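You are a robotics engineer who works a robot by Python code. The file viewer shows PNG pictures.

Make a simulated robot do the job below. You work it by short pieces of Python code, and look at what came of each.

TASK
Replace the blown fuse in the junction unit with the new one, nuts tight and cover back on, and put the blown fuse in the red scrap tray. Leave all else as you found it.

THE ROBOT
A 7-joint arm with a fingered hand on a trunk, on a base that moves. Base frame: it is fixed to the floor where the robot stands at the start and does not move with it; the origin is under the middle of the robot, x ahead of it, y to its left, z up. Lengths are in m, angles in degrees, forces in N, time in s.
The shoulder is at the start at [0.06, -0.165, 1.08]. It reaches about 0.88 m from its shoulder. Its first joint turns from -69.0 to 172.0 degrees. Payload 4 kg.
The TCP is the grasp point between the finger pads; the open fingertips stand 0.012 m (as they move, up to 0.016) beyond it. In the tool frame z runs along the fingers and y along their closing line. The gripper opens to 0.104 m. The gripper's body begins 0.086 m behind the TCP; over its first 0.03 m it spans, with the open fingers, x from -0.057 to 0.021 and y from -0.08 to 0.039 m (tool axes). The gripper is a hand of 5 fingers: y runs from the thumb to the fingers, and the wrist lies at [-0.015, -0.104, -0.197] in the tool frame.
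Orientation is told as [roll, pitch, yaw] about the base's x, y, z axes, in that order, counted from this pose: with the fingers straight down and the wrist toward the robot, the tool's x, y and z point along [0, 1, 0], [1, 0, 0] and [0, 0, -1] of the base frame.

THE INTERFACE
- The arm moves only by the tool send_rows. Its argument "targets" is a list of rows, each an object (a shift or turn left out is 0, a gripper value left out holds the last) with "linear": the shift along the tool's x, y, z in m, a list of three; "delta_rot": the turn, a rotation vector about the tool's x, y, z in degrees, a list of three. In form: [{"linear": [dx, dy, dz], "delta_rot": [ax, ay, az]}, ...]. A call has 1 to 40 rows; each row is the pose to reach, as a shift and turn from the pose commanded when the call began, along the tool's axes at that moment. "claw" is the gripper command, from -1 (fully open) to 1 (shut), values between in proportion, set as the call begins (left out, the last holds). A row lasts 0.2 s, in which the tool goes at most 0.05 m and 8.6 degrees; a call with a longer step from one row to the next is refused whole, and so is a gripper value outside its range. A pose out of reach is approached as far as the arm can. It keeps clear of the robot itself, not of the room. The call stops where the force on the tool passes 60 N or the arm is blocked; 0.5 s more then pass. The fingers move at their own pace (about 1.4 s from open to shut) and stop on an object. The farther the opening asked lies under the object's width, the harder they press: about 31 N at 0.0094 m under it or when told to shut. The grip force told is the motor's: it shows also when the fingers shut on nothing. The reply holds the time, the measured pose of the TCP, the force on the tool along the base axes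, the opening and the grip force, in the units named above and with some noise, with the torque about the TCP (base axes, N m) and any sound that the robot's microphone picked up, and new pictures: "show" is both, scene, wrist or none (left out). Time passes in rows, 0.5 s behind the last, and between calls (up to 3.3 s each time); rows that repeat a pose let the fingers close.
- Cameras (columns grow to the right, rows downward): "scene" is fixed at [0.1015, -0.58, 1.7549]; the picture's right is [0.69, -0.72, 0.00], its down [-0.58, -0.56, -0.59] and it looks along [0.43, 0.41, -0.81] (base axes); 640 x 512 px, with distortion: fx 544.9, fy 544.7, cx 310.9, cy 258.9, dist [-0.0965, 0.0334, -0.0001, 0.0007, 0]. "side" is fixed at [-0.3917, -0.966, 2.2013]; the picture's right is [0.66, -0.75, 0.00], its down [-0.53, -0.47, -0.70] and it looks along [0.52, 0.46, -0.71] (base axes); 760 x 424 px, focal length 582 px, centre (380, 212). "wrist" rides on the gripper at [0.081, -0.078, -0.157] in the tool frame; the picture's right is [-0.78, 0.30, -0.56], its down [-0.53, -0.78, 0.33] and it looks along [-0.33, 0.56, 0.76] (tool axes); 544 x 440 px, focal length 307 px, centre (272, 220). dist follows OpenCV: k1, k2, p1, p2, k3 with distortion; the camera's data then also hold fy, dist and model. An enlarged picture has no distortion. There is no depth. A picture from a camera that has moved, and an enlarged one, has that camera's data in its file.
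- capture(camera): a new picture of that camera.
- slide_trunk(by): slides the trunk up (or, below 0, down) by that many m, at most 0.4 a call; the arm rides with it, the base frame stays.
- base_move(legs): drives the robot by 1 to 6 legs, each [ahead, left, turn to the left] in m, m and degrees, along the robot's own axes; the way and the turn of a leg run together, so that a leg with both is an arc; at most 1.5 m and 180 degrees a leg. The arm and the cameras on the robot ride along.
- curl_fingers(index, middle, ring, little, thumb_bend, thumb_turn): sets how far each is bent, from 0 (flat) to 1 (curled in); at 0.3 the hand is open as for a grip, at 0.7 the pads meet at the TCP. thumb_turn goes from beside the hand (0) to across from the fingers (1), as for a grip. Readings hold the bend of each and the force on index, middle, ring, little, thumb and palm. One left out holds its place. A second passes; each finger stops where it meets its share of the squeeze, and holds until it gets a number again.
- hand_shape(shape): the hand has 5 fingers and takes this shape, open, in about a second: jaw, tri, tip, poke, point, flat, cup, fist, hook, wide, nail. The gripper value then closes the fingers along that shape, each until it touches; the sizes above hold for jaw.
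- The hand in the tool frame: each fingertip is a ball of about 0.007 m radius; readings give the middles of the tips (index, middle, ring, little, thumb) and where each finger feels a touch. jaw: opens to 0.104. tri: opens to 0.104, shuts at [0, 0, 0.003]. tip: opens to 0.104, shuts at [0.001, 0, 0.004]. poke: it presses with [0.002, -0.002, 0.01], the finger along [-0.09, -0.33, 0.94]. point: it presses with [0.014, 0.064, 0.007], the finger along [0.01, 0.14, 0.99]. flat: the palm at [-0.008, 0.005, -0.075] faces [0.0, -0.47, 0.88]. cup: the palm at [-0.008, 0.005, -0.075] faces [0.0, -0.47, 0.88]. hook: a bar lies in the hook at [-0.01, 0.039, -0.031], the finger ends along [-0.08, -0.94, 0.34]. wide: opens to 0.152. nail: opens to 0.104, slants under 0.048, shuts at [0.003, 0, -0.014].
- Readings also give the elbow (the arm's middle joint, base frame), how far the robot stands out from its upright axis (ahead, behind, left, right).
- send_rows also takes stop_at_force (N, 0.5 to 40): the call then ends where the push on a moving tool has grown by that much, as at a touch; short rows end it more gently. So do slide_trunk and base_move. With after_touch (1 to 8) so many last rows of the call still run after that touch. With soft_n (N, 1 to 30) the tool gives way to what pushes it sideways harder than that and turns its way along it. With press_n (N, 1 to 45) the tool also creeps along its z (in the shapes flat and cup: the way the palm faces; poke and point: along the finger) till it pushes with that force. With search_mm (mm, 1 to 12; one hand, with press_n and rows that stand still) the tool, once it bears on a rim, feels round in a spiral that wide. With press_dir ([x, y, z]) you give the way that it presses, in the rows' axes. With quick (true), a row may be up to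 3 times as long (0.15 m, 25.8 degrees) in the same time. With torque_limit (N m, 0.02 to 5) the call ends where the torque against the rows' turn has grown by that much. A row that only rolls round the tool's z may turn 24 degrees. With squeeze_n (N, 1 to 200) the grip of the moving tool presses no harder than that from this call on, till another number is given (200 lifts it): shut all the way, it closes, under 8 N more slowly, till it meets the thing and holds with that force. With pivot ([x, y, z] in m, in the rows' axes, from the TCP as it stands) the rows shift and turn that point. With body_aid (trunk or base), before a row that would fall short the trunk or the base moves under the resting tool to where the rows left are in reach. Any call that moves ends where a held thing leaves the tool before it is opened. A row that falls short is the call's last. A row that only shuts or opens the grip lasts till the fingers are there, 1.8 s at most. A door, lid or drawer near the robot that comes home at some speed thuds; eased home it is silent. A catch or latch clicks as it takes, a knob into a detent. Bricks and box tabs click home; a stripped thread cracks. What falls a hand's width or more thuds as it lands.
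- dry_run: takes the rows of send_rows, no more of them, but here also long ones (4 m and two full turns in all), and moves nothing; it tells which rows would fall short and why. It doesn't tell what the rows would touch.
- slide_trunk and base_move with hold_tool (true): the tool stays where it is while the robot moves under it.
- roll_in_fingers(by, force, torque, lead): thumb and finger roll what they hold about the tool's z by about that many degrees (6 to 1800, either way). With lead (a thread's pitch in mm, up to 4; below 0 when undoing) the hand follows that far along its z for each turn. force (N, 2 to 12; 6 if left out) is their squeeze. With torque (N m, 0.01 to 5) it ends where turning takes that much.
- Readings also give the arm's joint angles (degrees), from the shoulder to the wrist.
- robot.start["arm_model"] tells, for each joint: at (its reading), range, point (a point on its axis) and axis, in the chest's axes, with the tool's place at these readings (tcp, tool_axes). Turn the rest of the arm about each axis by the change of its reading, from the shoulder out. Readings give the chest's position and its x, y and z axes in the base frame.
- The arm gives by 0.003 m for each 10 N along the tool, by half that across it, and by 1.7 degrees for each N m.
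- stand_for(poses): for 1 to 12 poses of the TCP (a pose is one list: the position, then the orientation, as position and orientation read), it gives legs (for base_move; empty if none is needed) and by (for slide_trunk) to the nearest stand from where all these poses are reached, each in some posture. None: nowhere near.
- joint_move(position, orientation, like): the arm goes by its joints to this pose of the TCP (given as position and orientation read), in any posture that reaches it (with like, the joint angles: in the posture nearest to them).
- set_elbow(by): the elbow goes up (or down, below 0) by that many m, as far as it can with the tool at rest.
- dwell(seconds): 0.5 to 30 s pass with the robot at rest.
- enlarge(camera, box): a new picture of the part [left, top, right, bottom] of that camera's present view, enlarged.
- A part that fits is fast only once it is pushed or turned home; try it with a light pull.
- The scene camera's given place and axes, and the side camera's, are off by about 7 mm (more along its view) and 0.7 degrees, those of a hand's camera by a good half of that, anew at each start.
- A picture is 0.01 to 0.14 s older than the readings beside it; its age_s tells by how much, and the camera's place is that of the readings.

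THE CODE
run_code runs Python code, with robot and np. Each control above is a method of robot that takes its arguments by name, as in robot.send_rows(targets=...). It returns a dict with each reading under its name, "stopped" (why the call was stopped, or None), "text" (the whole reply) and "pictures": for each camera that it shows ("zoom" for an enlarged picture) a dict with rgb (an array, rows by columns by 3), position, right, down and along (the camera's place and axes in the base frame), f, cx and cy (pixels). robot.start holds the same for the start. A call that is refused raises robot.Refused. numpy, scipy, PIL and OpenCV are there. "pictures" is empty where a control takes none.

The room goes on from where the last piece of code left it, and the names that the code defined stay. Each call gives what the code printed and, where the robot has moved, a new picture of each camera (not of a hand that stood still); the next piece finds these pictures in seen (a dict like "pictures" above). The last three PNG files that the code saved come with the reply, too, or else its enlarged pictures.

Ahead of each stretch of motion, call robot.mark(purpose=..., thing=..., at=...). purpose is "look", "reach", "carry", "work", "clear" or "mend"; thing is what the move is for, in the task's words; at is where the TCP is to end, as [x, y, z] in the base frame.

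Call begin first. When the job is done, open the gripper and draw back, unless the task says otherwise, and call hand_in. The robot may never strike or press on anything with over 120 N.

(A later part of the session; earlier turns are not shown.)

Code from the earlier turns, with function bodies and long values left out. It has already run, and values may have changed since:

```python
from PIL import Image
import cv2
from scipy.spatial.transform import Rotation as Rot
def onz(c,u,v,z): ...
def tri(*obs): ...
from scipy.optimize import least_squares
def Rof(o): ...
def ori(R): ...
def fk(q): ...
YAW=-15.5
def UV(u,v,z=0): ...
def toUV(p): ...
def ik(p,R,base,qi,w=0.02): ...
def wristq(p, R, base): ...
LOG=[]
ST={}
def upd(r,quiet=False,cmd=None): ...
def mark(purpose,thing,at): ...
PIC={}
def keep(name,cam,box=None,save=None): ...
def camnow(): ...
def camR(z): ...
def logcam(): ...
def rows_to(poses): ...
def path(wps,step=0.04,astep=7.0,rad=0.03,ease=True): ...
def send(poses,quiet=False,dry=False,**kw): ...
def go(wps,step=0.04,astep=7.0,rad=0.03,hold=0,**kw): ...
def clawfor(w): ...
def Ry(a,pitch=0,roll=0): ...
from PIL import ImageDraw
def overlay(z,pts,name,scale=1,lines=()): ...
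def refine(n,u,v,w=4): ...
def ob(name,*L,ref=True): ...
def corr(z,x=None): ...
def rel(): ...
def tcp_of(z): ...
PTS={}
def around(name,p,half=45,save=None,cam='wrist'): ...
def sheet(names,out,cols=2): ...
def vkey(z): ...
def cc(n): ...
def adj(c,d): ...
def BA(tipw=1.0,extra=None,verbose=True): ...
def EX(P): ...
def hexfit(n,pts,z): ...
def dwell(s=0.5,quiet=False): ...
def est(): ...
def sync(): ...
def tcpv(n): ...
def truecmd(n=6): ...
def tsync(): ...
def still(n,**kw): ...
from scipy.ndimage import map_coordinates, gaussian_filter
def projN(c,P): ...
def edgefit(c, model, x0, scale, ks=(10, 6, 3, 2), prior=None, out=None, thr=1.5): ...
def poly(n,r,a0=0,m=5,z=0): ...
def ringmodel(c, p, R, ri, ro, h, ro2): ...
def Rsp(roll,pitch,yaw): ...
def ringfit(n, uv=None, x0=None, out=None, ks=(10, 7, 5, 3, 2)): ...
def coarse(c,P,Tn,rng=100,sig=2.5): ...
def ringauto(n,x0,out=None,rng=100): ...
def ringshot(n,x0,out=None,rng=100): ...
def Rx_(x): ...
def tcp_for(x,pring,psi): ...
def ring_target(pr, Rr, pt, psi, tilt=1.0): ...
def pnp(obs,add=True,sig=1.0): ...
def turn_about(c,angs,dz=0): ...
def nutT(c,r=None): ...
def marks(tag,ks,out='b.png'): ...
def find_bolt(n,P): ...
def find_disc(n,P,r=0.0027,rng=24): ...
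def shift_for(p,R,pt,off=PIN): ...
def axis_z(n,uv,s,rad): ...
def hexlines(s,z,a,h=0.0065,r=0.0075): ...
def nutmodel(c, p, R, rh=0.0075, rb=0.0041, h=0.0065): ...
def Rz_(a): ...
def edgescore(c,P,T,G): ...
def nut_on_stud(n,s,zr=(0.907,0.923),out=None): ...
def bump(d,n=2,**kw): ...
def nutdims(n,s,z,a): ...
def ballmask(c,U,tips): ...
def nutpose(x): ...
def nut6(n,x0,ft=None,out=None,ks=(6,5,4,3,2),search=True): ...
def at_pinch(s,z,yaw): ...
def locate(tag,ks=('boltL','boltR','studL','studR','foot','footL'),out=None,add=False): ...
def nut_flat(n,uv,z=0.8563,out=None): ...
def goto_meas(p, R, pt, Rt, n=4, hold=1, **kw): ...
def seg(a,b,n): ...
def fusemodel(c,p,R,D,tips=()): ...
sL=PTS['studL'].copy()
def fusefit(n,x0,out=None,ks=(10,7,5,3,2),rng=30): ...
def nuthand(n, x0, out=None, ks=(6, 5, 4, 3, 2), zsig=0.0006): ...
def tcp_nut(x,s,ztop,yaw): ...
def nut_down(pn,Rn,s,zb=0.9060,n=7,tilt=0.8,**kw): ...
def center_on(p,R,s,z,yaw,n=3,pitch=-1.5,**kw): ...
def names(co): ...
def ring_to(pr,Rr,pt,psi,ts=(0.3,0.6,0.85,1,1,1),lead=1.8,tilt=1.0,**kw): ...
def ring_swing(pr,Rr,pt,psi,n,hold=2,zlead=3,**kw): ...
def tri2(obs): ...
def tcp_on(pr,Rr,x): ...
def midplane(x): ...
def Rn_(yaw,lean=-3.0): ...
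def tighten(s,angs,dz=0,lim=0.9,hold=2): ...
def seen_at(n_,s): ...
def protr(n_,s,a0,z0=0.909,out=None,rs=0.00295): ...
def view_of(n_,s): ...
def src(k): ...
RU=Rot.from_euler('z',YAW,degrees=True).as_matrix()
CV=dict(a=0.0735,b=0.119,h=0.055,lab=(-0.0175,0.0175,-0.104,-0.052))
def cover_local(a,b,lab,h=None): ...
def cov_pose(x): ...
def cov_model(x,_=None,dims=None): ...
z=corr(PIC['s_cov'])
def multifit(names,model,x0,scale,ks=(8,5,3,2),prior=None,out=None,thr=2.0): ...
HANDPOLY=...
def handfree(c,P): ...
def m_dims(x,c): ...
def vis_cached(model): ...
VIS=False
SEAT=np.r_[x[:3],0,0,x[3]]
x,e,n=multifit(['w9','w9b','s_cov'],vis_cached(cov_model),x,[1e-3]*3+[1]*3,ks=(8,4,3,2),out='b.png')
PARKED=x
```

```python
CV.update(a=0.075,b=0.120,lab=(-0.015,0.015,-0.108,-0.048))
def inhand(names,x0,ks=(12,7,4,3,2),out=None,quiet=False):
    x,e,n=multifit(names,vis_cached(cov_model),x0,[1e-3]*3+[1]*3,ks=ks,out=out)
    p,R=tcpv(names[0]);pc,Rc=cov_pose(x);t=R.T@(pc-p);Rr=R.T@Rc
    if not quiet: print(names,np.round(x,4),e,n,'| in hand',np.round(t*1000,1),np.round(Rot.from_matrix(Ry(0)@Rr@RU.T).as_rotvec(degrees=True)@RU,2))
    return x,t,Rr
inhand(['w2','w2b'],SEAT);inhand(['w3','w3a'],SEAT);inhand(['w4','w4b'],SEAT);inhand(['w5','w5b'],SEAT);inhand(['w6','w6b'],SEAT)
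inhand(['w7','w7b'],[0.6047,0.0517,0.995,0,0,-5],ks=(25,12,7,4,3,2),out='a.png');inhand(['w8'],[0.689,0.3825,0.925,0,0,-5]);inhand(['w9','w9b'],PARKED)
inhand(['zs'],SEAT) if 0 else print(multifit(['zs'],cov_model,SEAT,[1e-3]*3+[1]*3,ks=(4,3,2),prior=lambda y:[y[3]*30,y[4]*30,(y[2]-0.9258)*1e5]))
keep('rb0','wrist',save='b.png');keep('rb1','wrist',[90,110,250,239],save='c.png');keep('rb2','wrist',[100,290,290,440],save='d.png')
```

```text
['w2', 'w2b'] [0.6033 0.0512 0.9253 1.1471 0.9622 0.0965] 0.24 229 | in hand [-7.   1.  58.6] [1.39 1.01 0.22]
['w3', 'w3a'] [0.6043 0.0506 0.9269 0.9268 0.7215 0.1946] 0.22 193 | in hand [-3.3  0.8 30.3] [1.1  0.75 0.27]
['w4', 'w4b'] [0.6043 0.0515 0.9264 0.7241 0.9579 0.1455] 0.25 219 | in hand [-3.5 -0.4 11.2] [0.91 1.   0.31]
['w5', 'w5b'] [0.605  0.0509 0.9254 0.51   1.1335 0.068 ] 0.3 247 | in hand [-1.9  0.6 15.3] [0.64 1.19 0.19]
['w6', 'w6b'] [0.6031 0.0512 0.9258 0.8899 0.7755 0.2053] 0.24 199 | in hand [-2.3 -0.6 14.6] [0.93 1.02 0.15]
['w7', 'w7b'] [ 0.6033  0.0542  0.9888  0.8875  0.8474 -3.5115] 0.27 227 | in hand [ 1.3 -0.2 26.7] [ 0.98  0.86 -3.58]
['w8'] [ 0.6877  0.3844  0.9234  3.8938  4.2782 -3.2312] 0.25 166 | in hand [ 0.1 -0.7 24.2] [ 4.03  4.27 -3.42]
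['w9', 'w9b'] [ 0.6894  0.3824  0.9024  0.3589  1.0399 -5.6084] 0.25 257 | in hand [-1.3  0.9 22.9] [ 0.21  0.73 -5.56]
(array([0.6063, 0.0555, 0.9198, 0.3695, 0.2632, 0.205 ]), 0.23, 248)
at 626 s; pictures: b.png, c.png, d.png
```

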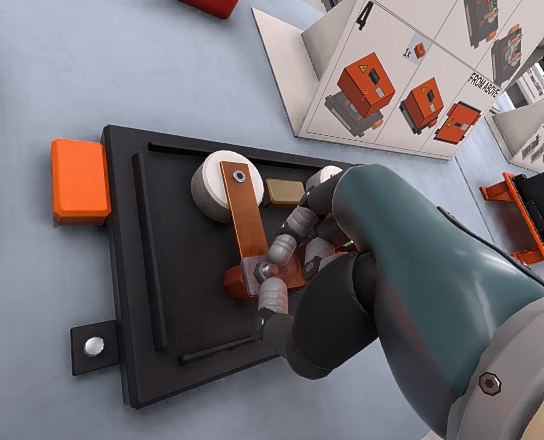

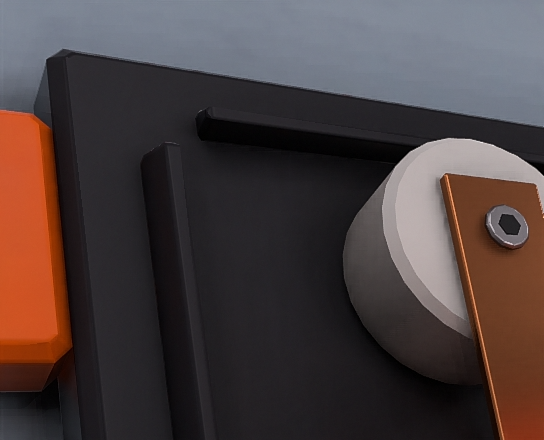

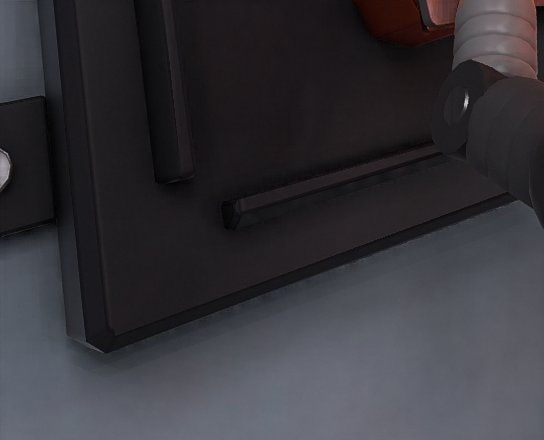

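```python
prev=None
for l in LOG:
    if 'shape: tri' in l['text']:
        t=l['text'].split('\n');print(l['clock'],toUV(l['position']),l['orientation'],l['gripper_width'],l['finger_force'],l['fingertips'],[x for x in t if x.split(':')[0] in('touch','finger forces')])
print([ (l['clock'],[x for x in l['text'].split('\n') if 'pop' in x or 'click' in x or 'thud' in x]) for l in LOG if any(w in l['text'] for w in('pop','click','thud','crack'))])
c=cc('rb1');print('end rib top',[toUV(onz(c,*p,0.879)) for p in [(163,143),(178,146),(199,430),(215,430)]],'foot',[toUV(onz(c,*p,0.871)) for p in [(141,160),(171,430)]])
print('far rib',[toUV(onz(c,*p,0.879)) for p in [(212,108),(211,119),(410,131),(410,143)]])
c=cc('rb2');print('near rib',[toUV(onz(c,*p,0.879)) for p in [(233,200),(240,211),(432,145),(435,152)]],[toUV(onz(c,*p,0.871)) for p in [(235,229),(440,166)]])
```

```text
, 0.0048], -, -, [0.0003, -0.0169, 0.0032]]']
312.9 [0.5739 0.0503 0.907 ] [0.5, -0.1, -14.2] 0.043 0.0 [[0.0079, 0.0293, 0.0033], [-0.0091, 0.0289, 0.0041], [-0.025, -0.0067, -0.0557], [-0.0355, -0.0075, -0.062], [-0.0018, -0.0307, 0.0024]] ['finger forces: [0.0, 0.0, 0.0, 0.1, 0.0, 0.1]']
316.0 [ 0.6317 -0.169   0.8958] [0.0, -0.1, -9.6] 0.0428 0.0 [[0.0079, 0.0293, 0.0033], [-0.0091, 0.0289, 0.0041], [-0.0251, -0.0069, -0.0548], [-0.0355, -0.0075, -0.062], [-0.0018, -0.0307, 0.0024]] ['finger forces: [0.0, 0.0, 0.0, 0.0, 0.0, 0.0]']
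535.8 [ 0.5372 -0.2886  0.8938] [0.8, -2.8, -14.8] 0.0962 0.0 [[0.0088, 0.0566, 0.0041], [-0.0092, 0.0574, 0.0036], [-0.0253, -0.0071, -0.0517], [-0.0369, -0.0093, -0.0573], [0.0, -0.0579, 0.0023]] ['finger forces: [0.0, 0.0, 0.0, 0.1, 0.0, 0.0]']
537.8 [ 0.538  -0.2893  0.8725] [-0.2, -2.6, -15.1] 0.0322 0.0 [[0.008, 0.0222, 0.0042], [-0.0076, 0.0239, 0.0035], [-0.0247, -0.0069, -0.0564], [-0.0359, -0.0094, -0.0621], [0.0001, -0.0227, 0.0025]] ['finger forces: [0.0, 0.0, 0.0, 0.0, 0.0, 0.1]']
539.5 [ 0.5379 -0.2893  0.8722] [-0.2, -2.6, -15.1] 0.0105 14.0 [[0.0083, 0.0116, 0.0043], [-0.0092, 0.0114, 0.004], [-0.0249, -0.0069, -0.06], [-0.0362, -0.0069, -0.066], [-0.0005, -0.0118, 0.0025]] ['finger forces: [6.0, 6.4, 0.0, 0.0, 12.4, 0.0]', 'touch: [[0.0089, 0.0069, 0.0041], [-0.0088, 0.007, 0.0028], -, -, [0.0002, -0.0072, 0.0032]]']
540.4 [ 0.5377 -0.2875  0.8838] [-0.2, -2.6, -15.1] 0.0104 13.9 [[0.0083, 0.0116, 0.0043], [-0.0092, 0.0114, 0.004], [-0.025, -0.0063, -0.065], [-0.037, -0.0059, -0.0701], [-0.0005, -0.0118, 0.0025]] ['finger forces: [6.3, 6.1, 0.0, 0.0, 12.3, 0.1]', 'touch: [[0.0095, 0.0062, 0.0038], [-0.0095, 0.0072, 0.0031], -, -, [0.0003, -0.0067, 0.0029]]']
542.5 [ 0.58   -0.0788  0.9302] [0.1, -3.6, -9.1] 0.0099 13.9 [[0.0096, 0.0106, 0.0041], [-0.0086, 0.0094, 0.0032], [-0.0251, -0.0041, -0.066], [-0.0369, -0.006, -0.0714], [0.0017, -0.0131, 0.0031]] ['finger forces: [6.9, 5.5, 0.0, 0.1, 12.2, 0.1]', 'touch: [[0.0081, 0.006, 0.0026], [-0.0089, 0.0065, 0.0026], -, -, [0.0012, -0.0077, 0.0033]]']
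543.8 [ 0.5847 -0.0803  0.9179] [-0.9, -1.5, -8.7] 0.0099 14.3 [[0.0096, 0.0106, 0.0041], [-0.0086, 0.0094, 0.0032], [-0.0251, -0.0041, -0.066], [-0.0369, -0.006, -0.0714], [0.0017, -0.0131, 0.0031]] ['finger forces: [6.9, 5.4, 0.1, 0.0, 12.3, 0.0]', 'touch: [[0.0096, 0.0063, 0.003], [-0.0087, 0.0065, 0.0029], -, -, [0.0002, -0.0078, 0.0037]]']
545.0 [ 0.5834 -0.08    0.9132] [-0.9, -1.5, -8.6] 0.0099 13.2 [[0.0096, 0.0106, 0.0041], [-0.0086, 0.0094, 0.0032], [-0.0251, -0.0041, -0.066], [-0.0369, -0.006, -0.0714], [0.0017, -0.0131, 0.0031]] ['finger forces: [7.0, 5.2, 0.0, 0.0, 12.3, 0.0]', 'touch: [[0.0093, 0.0063, 0.0034], [-0.0096, 0.0064, 0.0037], -, -, [0.0011, -0.0073, 0.003]]']
545.9 [ 0.5832 -0.0796  0.9157] [-3.4, -2.3, -8.9] 0.0099 14.0 [[0.0096, 0.0106, 0.0041], [-0.0086, 0.0094, 0.0032], [-0.0251, -0.0041, -0.066], [-0.0369, -0.006, -0.0714], [0.0017, -0.0131, 0.0031]] ['finger forces: [7.2, 5.1, 0.0, 0.1, 12.3, 0.0]', 'touch: [[0.009, 0.0052, 0.0023], [-0.0093, 0.0068, 0.0043], -, -, [0.001, -0.0074, 0.0034]]']
546.6 [ 0.5836 -0.0793  0.9139] [-4.2, -2.0, -8.8] 0.0099 14.4 [[0.0096, 0.0106, 0.0041], [-0.0086, 0.0094, 0.0032], [-0.0251, -0.0041, -0.066], [-0.0369, -0.006, -0.0714], [0.0017, -0.0131, 0.0031]] ['finger forces: [7.3, 4.6, 0.0, 0.0, 12.3, 0.0]', 'touch: [[0.0094, 0.0057, 0.0022], [-0.0089, 0.0058, 0.0039], -, -, [0.0005, -0.0076, 0.0033]]']
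548.5 [ 0.5448 -0.0762  0.9193] [-6.4, -2.5, -37.8] 0.0095 13.9 [[0.0096, 0.0106, 0.0041], [-0.0083, 0.0109, 0.0038], [-0.0251, -0.0041, -0.066], [-0.0369, -0.006, -0.0714], [0.0017, -0.0131, 0.0031]] ['finger forces: [6.8, 5.0, 0.0, 0.0, 11.9, 0.1]', 'touch: [[0.0092, 0.006, 0.0022], [-0.0081, 0.0059, 0.0048], -, -, [0.0013, -0.0086, 0.003]]']
549.8 [ 0.5442 -0.0752  0.9149] [-6.5, -3.4, -39.5] 0.0095 13.5 [[0.0096, 0.0106, 0.0041], [-0.0083, 0.0109, 0.0038], [-0.0251, -0.0041, -0.066], [-0.0369, -0.006, -0.0714], [0.0017, -0.0131, 0.0031]] ['finger forces: [6.6, 5.0, 0.1, 0.1, 12.0, 0.1]', 'touch: [[0.0086, 0.0052, 0.0026], [-0.0078, 0.0063, 0.0056], -, -, [0.0017, -0.0081, 0.0033]]']
550.8 [ 0.5444 -0.0743  0.9104] [-7.3, -4.8, -39.5] 0.0091 13.9 [[0.0096, 0.0106, 0.0041], [-0.0075, 0.0101, 0.0039], [-0.0251, -0.0041, -0.066], [-0.0369, -0.006, -0.0714], [-0.0004, -0.01, 0.0017]] ['finger forces: [6.1, 4.4, 0.0, 0.1, 9.7, 0.1]', 'touch: [[0.0101, 0.0059, 0.0063], [-0.0055, 0.008, 0.0108], -, -, [0.001, -0.0056, 0.0038]]']
551.8 [ 0.5416 -0.0735  0.9215] [-7.2, -4.8, -39.5] 0.0001 5.5 [[0.0095, 0.0043, 0.0036], [-0.0091, 0.0039, 0.0049], [-0.025, -0.007, -0.0558], [-0.0362, -0.0091, -0.0617], [0.0001, -0.007, 0.003]] ['finger forces: [0.0, 0.0, 0.0, 0.0, 0.1, 0.0]']
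554.0 [ 0.5466 -0.0835  0.9055] [23.6, 14.5, -33.9] 0.0246 0.1 [[0.0091, 0.0201, 0.0039], [-0.0093, 0.021, 0.0042], [-0.0245, -0.0074, -0.0549], [-0.0371, -0.0074, -0.0618], [-0.0003, -0.0199, 0.0038]] ['finger forces: [0.0, 0.0, 0.0, 0.0, 0.0, 0.0]']
555.7 [ 0.5438 -0.0758  0.888 ] [22.9, 13.5, -34.1] 0.0246 0.2 [[0.0091, 0.0201, 0.0039], [-0.0093, 0.021, 0.0042], [-0.0245, -0.0074, -0.0549], [-0.0371, -0.0074, -0.0618], [-0.0003, -0.0199, 0.0038]] ['finger forces: [0.0, 0.1, 0.0, 0.0, 0.0, 0.0]']
556.3 [ 0.5428 -0.0752  0.8876] [22.9, 13.5, -34.1] 0.0246 0.0 [[0.0091, 0.0201, 0.0039], [-0.0093, 0.021, 0.0042], [-0.0245, -0.0074, -0.0549], [-0.0371, -0.0074, -0.0618], [-0.0003, -0.0199, 0.0038]] ['finger forces: [0.1, 0.0, 0.0, 0.0, 0.0, 0.0]']
557.6 [ 0.5436 -0.0754  0.8869] [23.0, 13.5, -34.4] 0.0066 10.5 [[0.0087, 0.0112, 0.0042], [-0.008, 0.0116, 0.0042], [-0.0256, -0.0074, -0.0579], [-0.0359, -0.008, -0.0639], [0.0006, -0.0118, 0.0025]] ['finger forces: [8.6, 5.7, 0.0, 0.0, 12.0, 0.0]', 'touch: [[0.0102, 0.0079, 0.0066], [-0.0084, 0.0072, 0.0043], -, -, [-0.0001, -0.0067, 0.0028]]']
559.1 [ 0.5403 -0.076   0.9299] [1.4, -2.0, -38.9] 0.0048 14.0 [[0.0097, 0.0109, 0.0052], [-0.0092, 0.0115, 0.0036], [-0.0248, -0.0051, -0.0664], [-0.0367, -0.006, -0.0708], [0.0006, -0.0118, 0.0025]] ['finger forces: [6.5, 5.5, 0.1, 0.0, 12.1, 0.1]', 'touch: [[0.0093, 0.0058, 0.0045], [-0.0084, 0.0072, 0.0045], -, -, [-0.0005, -0.0072, 0.0038]]']
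561.1 [ 0.5386 -0.2901  0.8819] [3.4, -1.9, -18.7] 0.0048 14.1 [[0.0086, 0.0115, 0.0042], [-0.0076, 0.0116, 0.0049], [-0.025, -0.0037, -0.0648], [-0.0367, -0.006, -0.0708], [0.0006, -0.0118, 0.0025]] ['finger forces: [8.4, 6.5, 0.0, 0.1, 14.8, 0.0]', 'touch: [[0.0088, 0.0057, 0.005], [-0.0073, 0.0072, 0.0045], -, -, [-0.0006, -0.0064, 0.0042]]']
562.4 [ 0.5353 -0.2906  0.8745] [3.5, -1.8, -17.5] 0.0048 14.1 [[0.0086, 0.0115, 0.0042], [-0.0076, 0.0116, 0.0049], [-0.025, -0.0037, -0.0648], [-0.0367, -0.006, -0.0708], [0.0006, -0.0118, 0.0025]] ['finger forces: [8.3, 6.6, 0.0, 0.0, 14.7, 0.1]', 'touch: [[0.0095, 0.0055, 0.0052], [-0.0083, 0.0073, 0.0042], -, -, [-0.0002, -0.007, 0.004]]']
564.0 [ 0.5352 -0.2908  0.874 ] [3.5, -1.8, -17.5] 0.0272 0.0 [[0.0094, 0.0223, 0.0031], [-0.0082, 0.022, 0.0039], [-0.0252, -0.0074, -0.0561], [-0.0372, -0.0091, -0.0608], [0.0006, -0.0233, 0.003]] ['finger forces: [0.1, 0.1, 0.0, 0.0, 0.0, 0.0]']
565.1 [ 0.5345 -0.2915  0.9086] [0.1, -0.2, -12.8] 0.0274 0.0 [[0.0094, 0.0223, 0.0031], [-0.0082, 0.022, 0.0039], [-0.0252, -0.0074, -0.0561], [-0.0372, -0.0091, -0.0608], [0.0006, -0.0233, 0.003]] ['finger forces: [0.0, 0.0, 0.0, 0.0, 0.1, 0.0]']
[(13.6, ['heard: pop'])]
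end rib top [array([0.6639, 0.1649, 0.879 ]), array([0.6636, 0.1622, 0.879 ]), array([0.607 , 0.1652, 0.879 ]), array([0.6068, 0.1625, 0.879 ])] foot [array([0.6647, 0.1669, 0.871 ]), array([0.6098, 0.1675, 0.871 ])]
far rib [array([0.6732, 0.1548, 0.879 ]), array([0.6706, 0.1553, 0.879 ]), array([0.6744, 0.1119, 0.879 ]), array([0.6713, 0.1125, 0.879 ])]
near rib [array([0.5379, 0.1562, 0.879 ]), array([0.5357, 0.1552, 0.879 ]), array([0.5371, 0.1111, 0.879 ]), array([0.5355, 0.1107, 0.879 ])] [array([0.5322, 0.1538, 0.871 ]), array([0.5317, 0.1053, 0.871 ])]
at 626 s; pictures: none, as the robot has not moved
```

```python
tsync()
p0,R0_=ST['cp'].copy(),ST['cR'].copy();print(toUV(p0))
mark('clear','left nut',np.r_[p0[:2],0.94])
ps=[(p0+[0,0,0.002],R0_),(p0+[0,0,0.006],R0_),(p0+[0,0,0.016],R0_)]
sv=dict(ST);ST['cp']=ps[-1][0].copy()
CG=UV(PARKED[0],PARKED[1],0.9178);RC=Ry(PARKED[5]-0.15)
ps+=path([(np.r_[p0[:2],0.945]+UV(0.005,0.012,0),Rn_(-32)),(UV(0.67,0.33,0.975),Ry(-10)),(np.r_[CG[:2],0.962],RC)],step=0.04,astep=7,rad=0.025)
ST.update(sv)
send(ps,dry=True)
for p_,R_ in ps: print(toUV(p_),np.round(ori(R_),1))
```

```text
[0.5711 0.1041 0.8956]
13 rows every row is in reach
fingertips at the last pose, as now bent (base frame): [[0.776, 0.184, 0.974], [0.761, 0.178, 1.02], [0.753, 0.163, 1.028], [0.747, 0.152, 1.032], [0.754, 0.19, 0.977]]
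[0.5711 0.1041 0.8976] [ -0.1  -2.7 -51.7]
[0.5711 0.1041 0.9016] [ -0.1  -2.7 -51.7]
[0.5711 0.1041 0.9116] [ -0.1  -2.7 -51.7]
[0.574  0.1111 0.93  ] [ -0.   -2.9 -49.4]
[0.5845 0.1352 0.9474] [ -0.   -2.7 -45.6]
[0.599  0.1682 0.9523] [ -0.1  -2.3 -42.1]
[0.6135 0.2014 0.957 ] [ -0.1  -1.8 -38.7]
[0.6281 0.2345 0.9616] [ -0.1  -1.3 -35.3]
[0.6427 0.2677 0.9663] [ -0.1  -0.9 -31.9]
[0.6572 0.3009 0.9709] [ -0.1  -0.4 -28.5]
[0.6712 0.3341 0.9723] [  0.    0.  -25.2]
[0.6837 0.3675 0.9657] [  0.    0.  -22.5]
[0.6893 0.3825 0.962 ] [  0.    0.  -21.3]
at 626 s; pictures: scene, wrist, side
```

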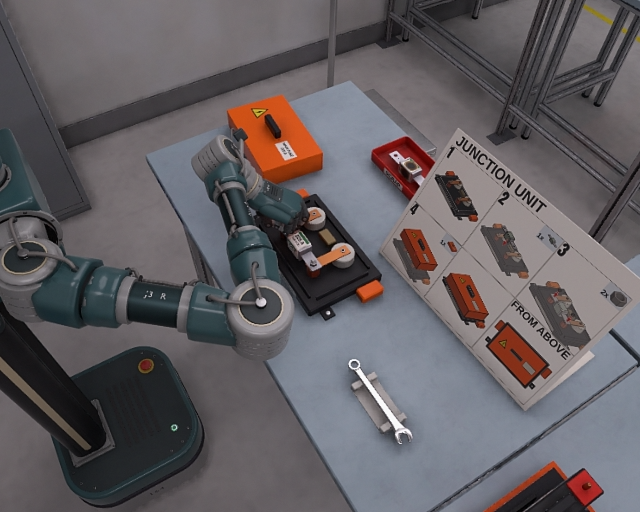

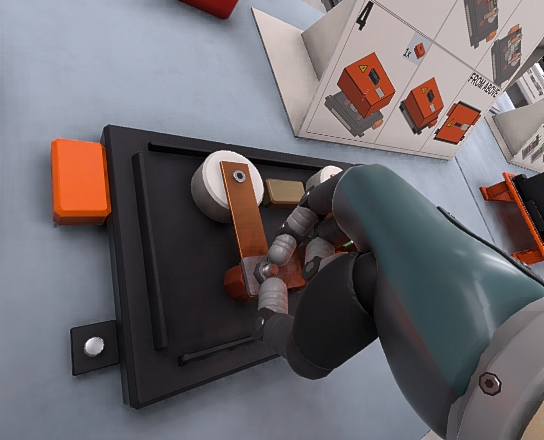

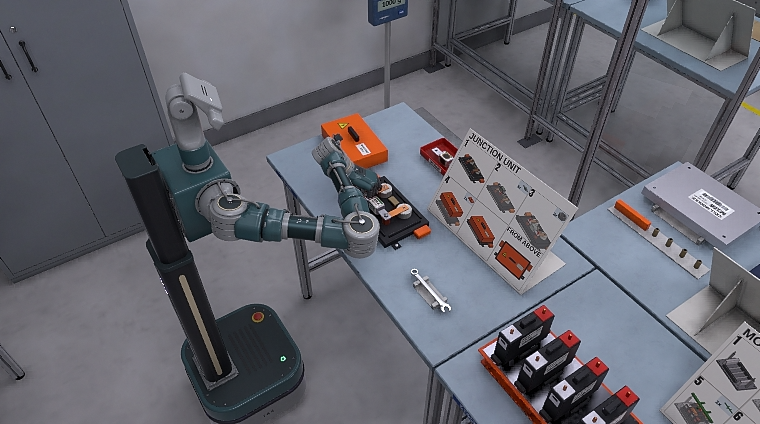

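```python
pc_=np.r_[p0[:2],0.950]+UV(0.004,0.012,0)
mark('clear','left nut',pc_)
Rq=Rn_(-31,-2)
ps=[(p0+[0,0,0.002],R0_),(p0+[0,0,0.007],R0_),(p0+[0,0,0.020],R0_),(p0+(pc_-p0)*[0.5,0.5,0.75],Rn_(-33,-2.4)),(pc_,Rq)]
send(ps,claw=clawfor(0.03))
cmd=(ST['cp'],ST['cR']);upd(robot.hand_shape(shape='tri'),cmd=cmd)
pl,Rl=locate('f1')
around('f1n',np.r_[sL[:2],0.911],32);x=protr('f1n',sL,24,out='f1_fit.png')
keep('f1s','scene',[268,200,368,280],save='f1s.png')
```

```text
t 627.2 p [ 0.5848 -0.0426  0.9512] uv [0.5749 0.1152 0.9512] o [0.1, -1.9, -46.3] F [-0.5, -0.1, -0.3] T [-0.03, 0.03, 0.03] w 0.0307 ff 0.2 stop None
    finger forces: [0.1, 0.0, 0.0, 0.1, 0.1, 0.1] | joint angles: [88.6, 40.3, -81.0, 120.0, 54.6, -108.9, 101.7] | joints allow a turn about the tool's z of: [80.0, -260.0]
t 628.1 p [ 0.5844 -0.0415  0.9509] uv [0.5742 0.1162 0.9509] o [0.1, -1.9, -46.4] F [-0.4, -0.1, 0.7] T [-0.03, 0.02, -0.01] w 0.0925 ff 0.1 stop None
    finger forces: [0.0, 0.0, 0.1, 0.0, 0.1, 0.1] | joint angles: [88.6, 40.3, -81.0, 120.1, 54.6, -109.1, 101.9]
found ['boltL', 'boltR', 'studL', 'footL']
pnp [-0.5323  0.0238 -0.1417] [ 0.0272 -0.0208 -0.0941] res [-0.2  0.9 -0.3 -0.4  1.4  1.2 -0.6 -1.7]
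tcp [0.5737 0.1156 0.951 ] [  0.0762  -1.9392 -46.4782] pinch [0.5744 0.1184 0.9655]
f1n stand-out mm 5.609 angle 23.8 rs 2.96 0.26 108
at 628 s; pictures: scene, wrist, side, f1_fit.png, f1s.png
```

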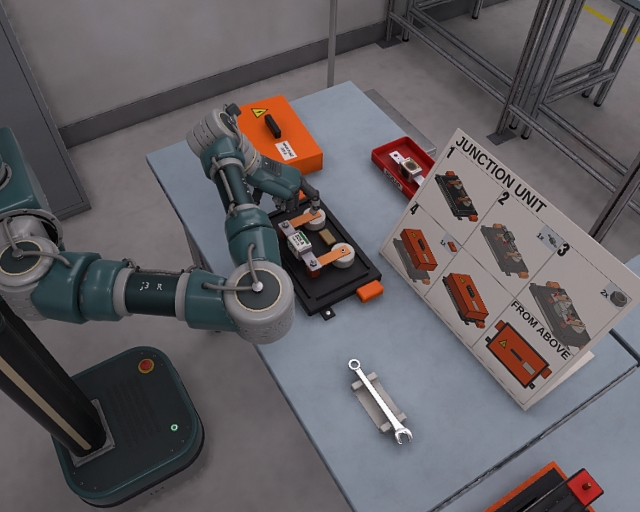

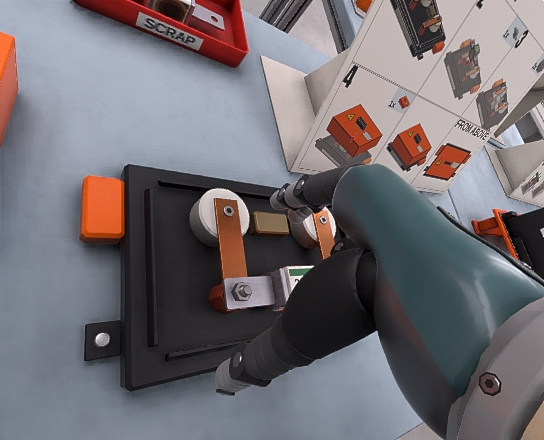

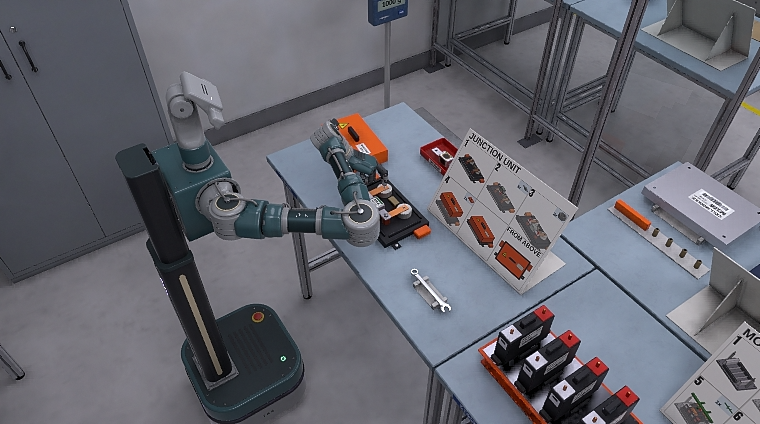

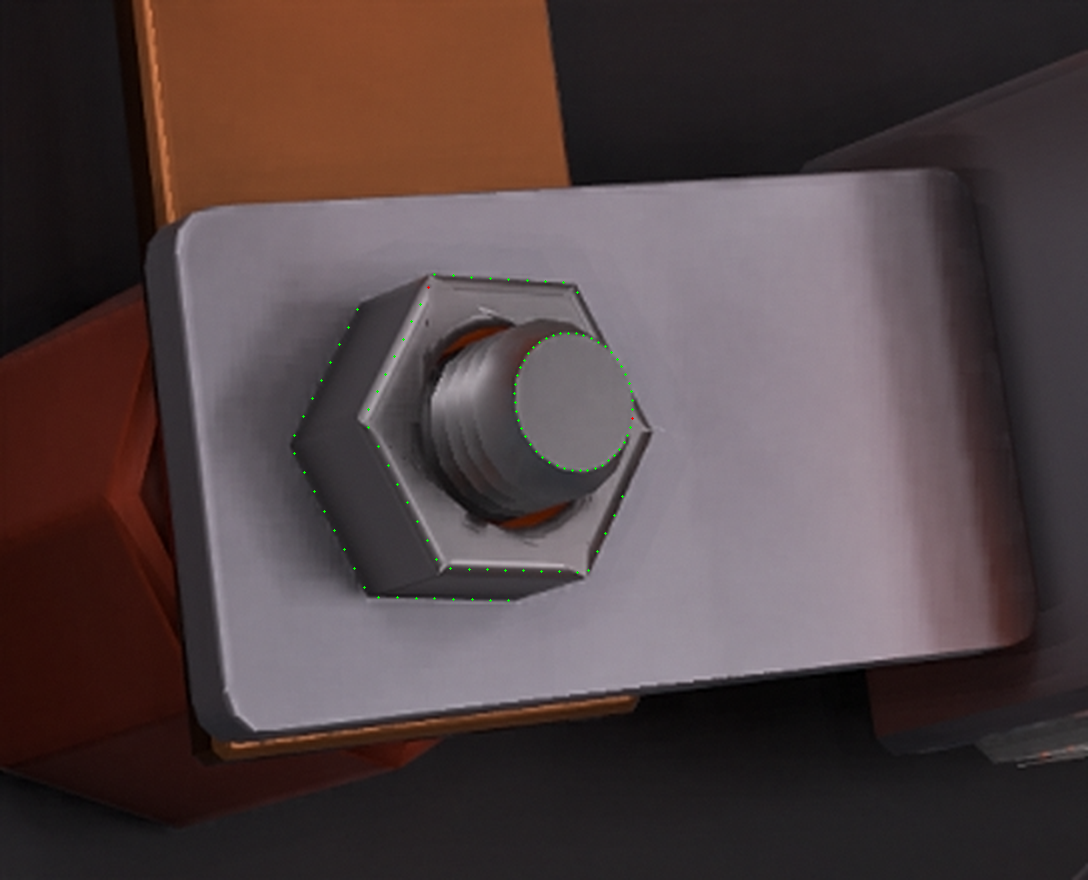

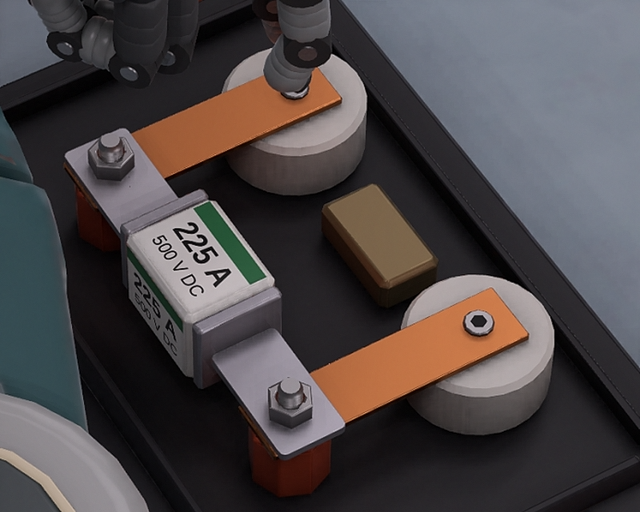

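```python
tsync()
mark('reach','cover of the junction unit',CG)
wps=[(UV(0.672,0.335,0.968),Ry(-9)),(np.r_[CG[:2],0.955],RC),(CG+[0,0,0.006],RC)]
r=go(wps,step=0.04,rad=0.02,hold=2,claw=clawfor(0.05))
keep('c1','wrist');keep('c1b','wrist',[30,80,230,280]);keep('c1c','wrist',[170,170,390,348],'a.png')
x,t,Rr=inhand(['c1','c1b'],PARKED,out='b.png')
print(toUV(tcpv('c1')[0]),r['fingertips'])
```

```text
t 630.8 p [0.7689 0.1838 0.9248] uv [0.6918 0.3826 0.9248] o [0.5, 0.3, -21.3] F [-0.4, 0.4, -0.5] T [-0.01, 0.0, -0.04] w 0.0493 ff 0.1 stop None
    mean force: [-0.36, 0.18, 0.03] | finger forces: [0.0, 0.0, 0.0, 0.0, 0.0, 0.0] | joint angles: [86.6, -0.9, -81.7, 70.4, 48.3, -87.1, 75.6] | joints allow a turn about the tool's z of: [50.0, -110.0]
['c1', 'c1b'] [ 0.6908  0.3817  0.9025  0.3531  1.1537 -5.5546] 0.26 256 | in hand [-1.4 -1.1 22.1] [-0.2   0.89  0.15]
[0.6922 0.3827 0.9245] [[0.009, 0.032, 0.004], [-0.0091, 0.0316, 0.004], [-0.0252, -0.0071, -0.0547], [-0.0364, -0.007, -0.0622], [0.0003, -0.0329, 0.0029]]
at 631 s; pictures: scene, wrist, side, a.png, b.png
```

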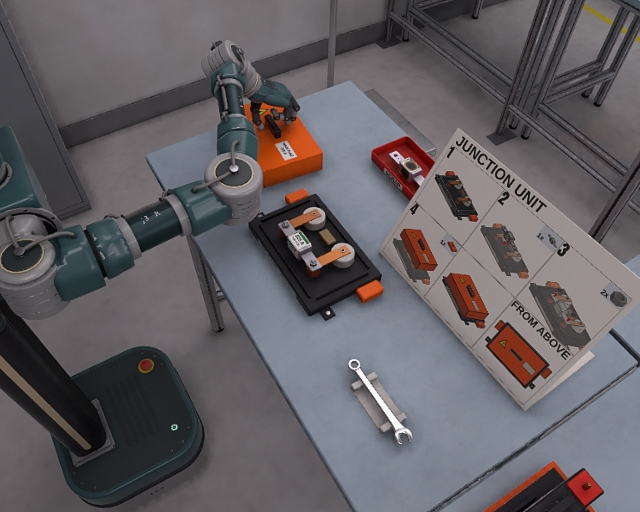

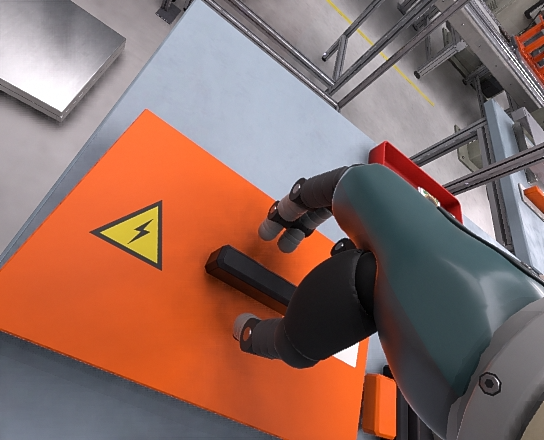

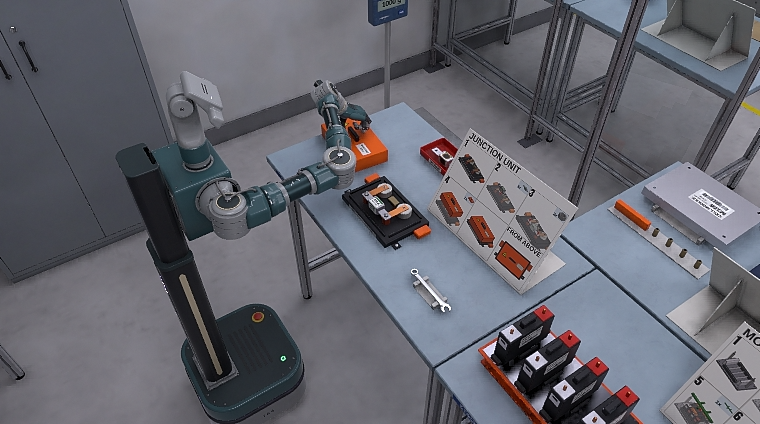

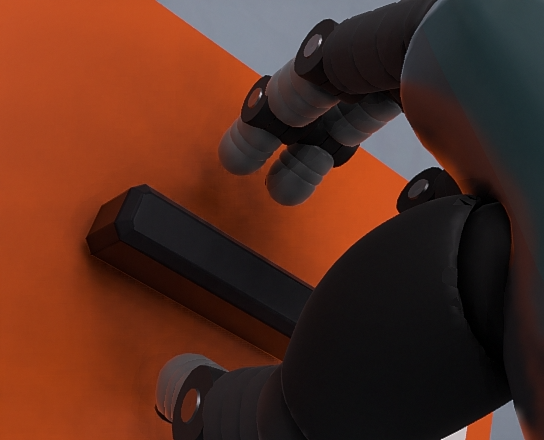

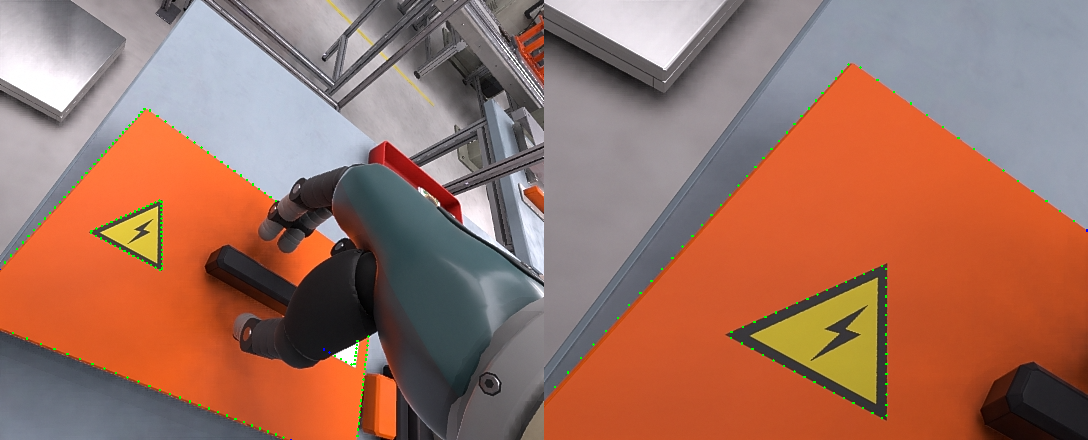

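```python
p_,R_=tcpv('c1')
g=ST['cp']+R_@np.array([-0.0007,-0.0008,0.0080])
send([(ST['cp']+(g-ST['cp'])*0.65,RC),(g,RC)])
r=send([(g,RC)]*7,claw=1.0,squeeze_n=200)
print(r['fingertips'])
keep('c2','wrist');keep('c2b','wrist',[30,80,230,280]);keep('c2c','wrist',[170,170,390,348],'a.png')
x,t,Rr=inhand(['c2','c2b'],x,out='b.png')
```

```text
t 631.5 p [0.7657 0.1841 0.9159] uv [0.6887 0.382  0.9159] o [0.5, 0.3, -21.3] F [-0.1, -0.4, -0.1] T [-0.05, 0.02, -0.02] w 0.0493 ff 0.1 stop None
    finger forces: [0.0, 0.0, 0.1, 0.1, 0.0, 0.0] | joint angles: [85.9, -0.4, -82.1, 71.4, 47.7, -87.0, 76.3] | joints allow a turn about the tool's z of: [50.0, -110.0]
t 634.7 p [0.7659 0.1842 0.9161] uv [0.6888 0.3822 0.9161] o [0.5, 0.2, -21.3] F [-1.0, -0.7, -0.1] T [0.01, -0.08, -0.06] w 0.0082 ff 30.5 stop None
    mean force: [-0.07, -0.03, 0.17] | finger forces: [15.6, 14.3, 0.0, 0.1, 29.9, 0.1] | touch: [[0.008, 0.0071, 0.005], [-0.0075, 0.0062, 0.0026], -, -, [0.0015, -0.0092, 0.0024]] | joint angles: [85.9, -0.5, -82.1, 71.4, 47.6, -87.0, 76.5] | joints allow a turn about the tool's z of: [50.0, -110.0]
[[0.008, 0.0104, 0.0041], [-0.0072, 0.0118, 0.0023], [-0.025, -0.0059, -0.0651], [-0.0373, -0.006, -0.0697], [0.0006, -0.0137, 0.0014]]
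['c2', 'c2b'] [ 0.6885  0.3821  0.9027  0.2399  1.0495 -8.5304] 0.24 246 | in hand [-0.   0.1 14.4] [-0.28  0.82 -2.82]
at 635 s; pictures: scene, wrist, side, a.png, b.png
```

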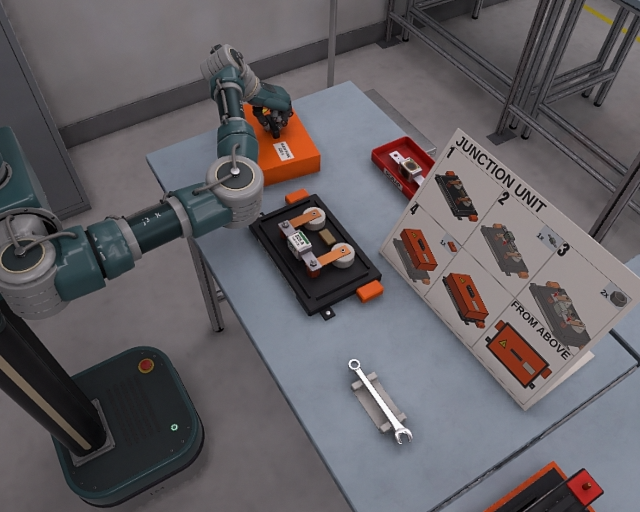

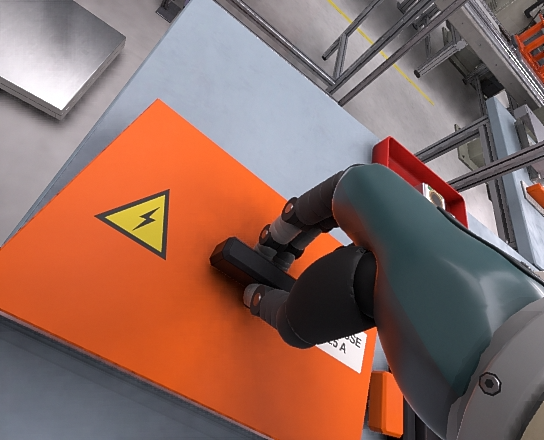

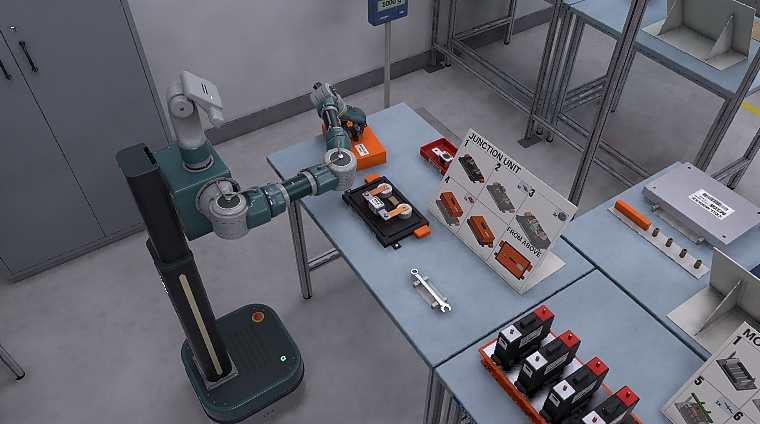

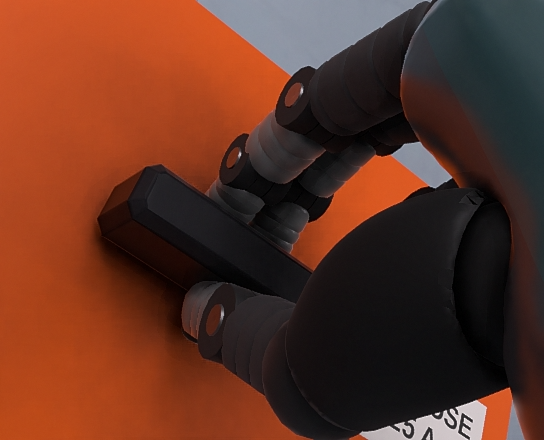

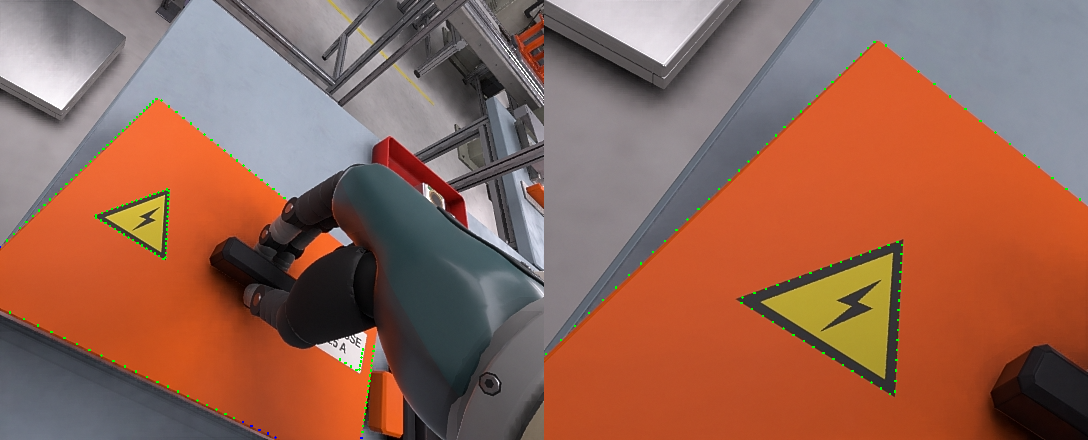

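```python
SEATFIT=np.array([0.6040,0.0511,0.9260,0.75,0.9,0.15])
Rt=Ry(3.0);hov=UV(0.6045,0.0515,0.995)
mark('carry','cover of the junction unit',UV(0.6045,0.0515,0.9405))
ps=[(g+[0,0,0.004],RC),(g+[0,0,0.014],RC)]
sv=dict(ST);ST['cp']=ps[-1][0].copy()
ps+=path([(np.r_[g[:2],0.975],RC),(UV(0.668,0.30,1.010),Ry(-3.5)),(UV(0.610,0.075,1.008),Ry(2.6)),(hov,Rt)],step=0.032,astep=6,rad=0.025)
ST.update(sv);ps+=[ps[-1]]*2
for p_,R_ in ps: print(toUV(p_),np.round(ori(R_),1))
send(ps,dry=True)
r=send(ps)
keep('c3','wrist');keep('c3b','wrist',[30,80,230,280]);keep('c3s','scene',[220,130,400,330],'a.png')
x,t,Rr=inhand(['c3','c3b'],[0.6045,0.0515,0.980,0.5,1,0],out='b.png')
```

```text
[0.6884 0.382  0.9198] [  0.    0.  -21.3]
[0.6884 0.382  0.9298] [  0.    0.  -21.3]
[0.6884 0.382  0.9466] [  0.    0.  -21.3]
[0.6866 0.375  0.9723] [  0.    0.  -21.2]
[0.6811 0.3528 0.9875] [  0.    0.  -20.5]
[0.6743 0.3254 0.9991] [  0.    0.  -19.7]
[0.6673 0.2975 1.0078] [  0.    0.  -18.9]
[0.6599 0.2684 1.0097] [  0.    0.  -18.1]
[0.6522 0.2389 1.0095] [  0.    0.  -17.3]
[0.6446 0.2094 1.0092] [  0.    0.  -16.5]
[0.637  0.1798 1.0089] [  0.    0.  -15.7]
[0.6294 0.1503 1.0087] [  0.    0.  -14.9]
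[0.6218 0.1208 1.0084] [  0.    0.  -14.1]
[0.6142 0.0914 1.0077] [  0.    0.  -13.3]
[0.6073 0.0633 1.0015] [  0.    0.  -12.7]
[0.6045 0.0515 0.995 ] [  0.    0.  -12.5]
[0.6045 0.0515 0.995 ] [  0.    0.  -12.5]
[0.6045 0.0515 0.995 ] [  0.    0.  -12.5]
18 rows every row is in reach
fingertips at the last pose, as now bent (base frame): [[0.608, -0.106, 0.991], [0.605, -0.121, 0.991], [0.585, -0.136, 1.059], [0.582, -0.147, 1.064], [0.583, -0.108, 0.993]]
t 638.5 p [ 0.5975 -0.1123  0.9929] uv [0.6058 0.0515 0.9929] o [0.8, 0.2, -12.7] F [0.3, -0.4, -2.4] T [-0.02, -0.05, 0.02] w 0.0081 ff 31.3 stop None
    mean force: [-0.11, -0.23, -2.72] | finger forces: [15.0, 14.0, 0.0, 0.1, 28.9, 0.0] | touch: [[0.0077, 0.0064, 0.0034], [-0.0094, 0.0066, 0.0031], -, -, [-0.0001, -0.0087, 0.0019]] | joint angles: [91.5, 58.4, -76.7, 115.3, 67.3, -80.6, 54.6] | joints allow a turn about the tool's z of: [140.0, -200.0]
['c3', 'c3b'] [0.6043 0.0504 0.9781 0.3807 3.1022 1.6864] 0.25 249 | in hand [-1.  -0.1 14.7] [-0.42  2.86 -1.18]
at 638 s; pictures: scene, wrist, side, a.png, b.png
```

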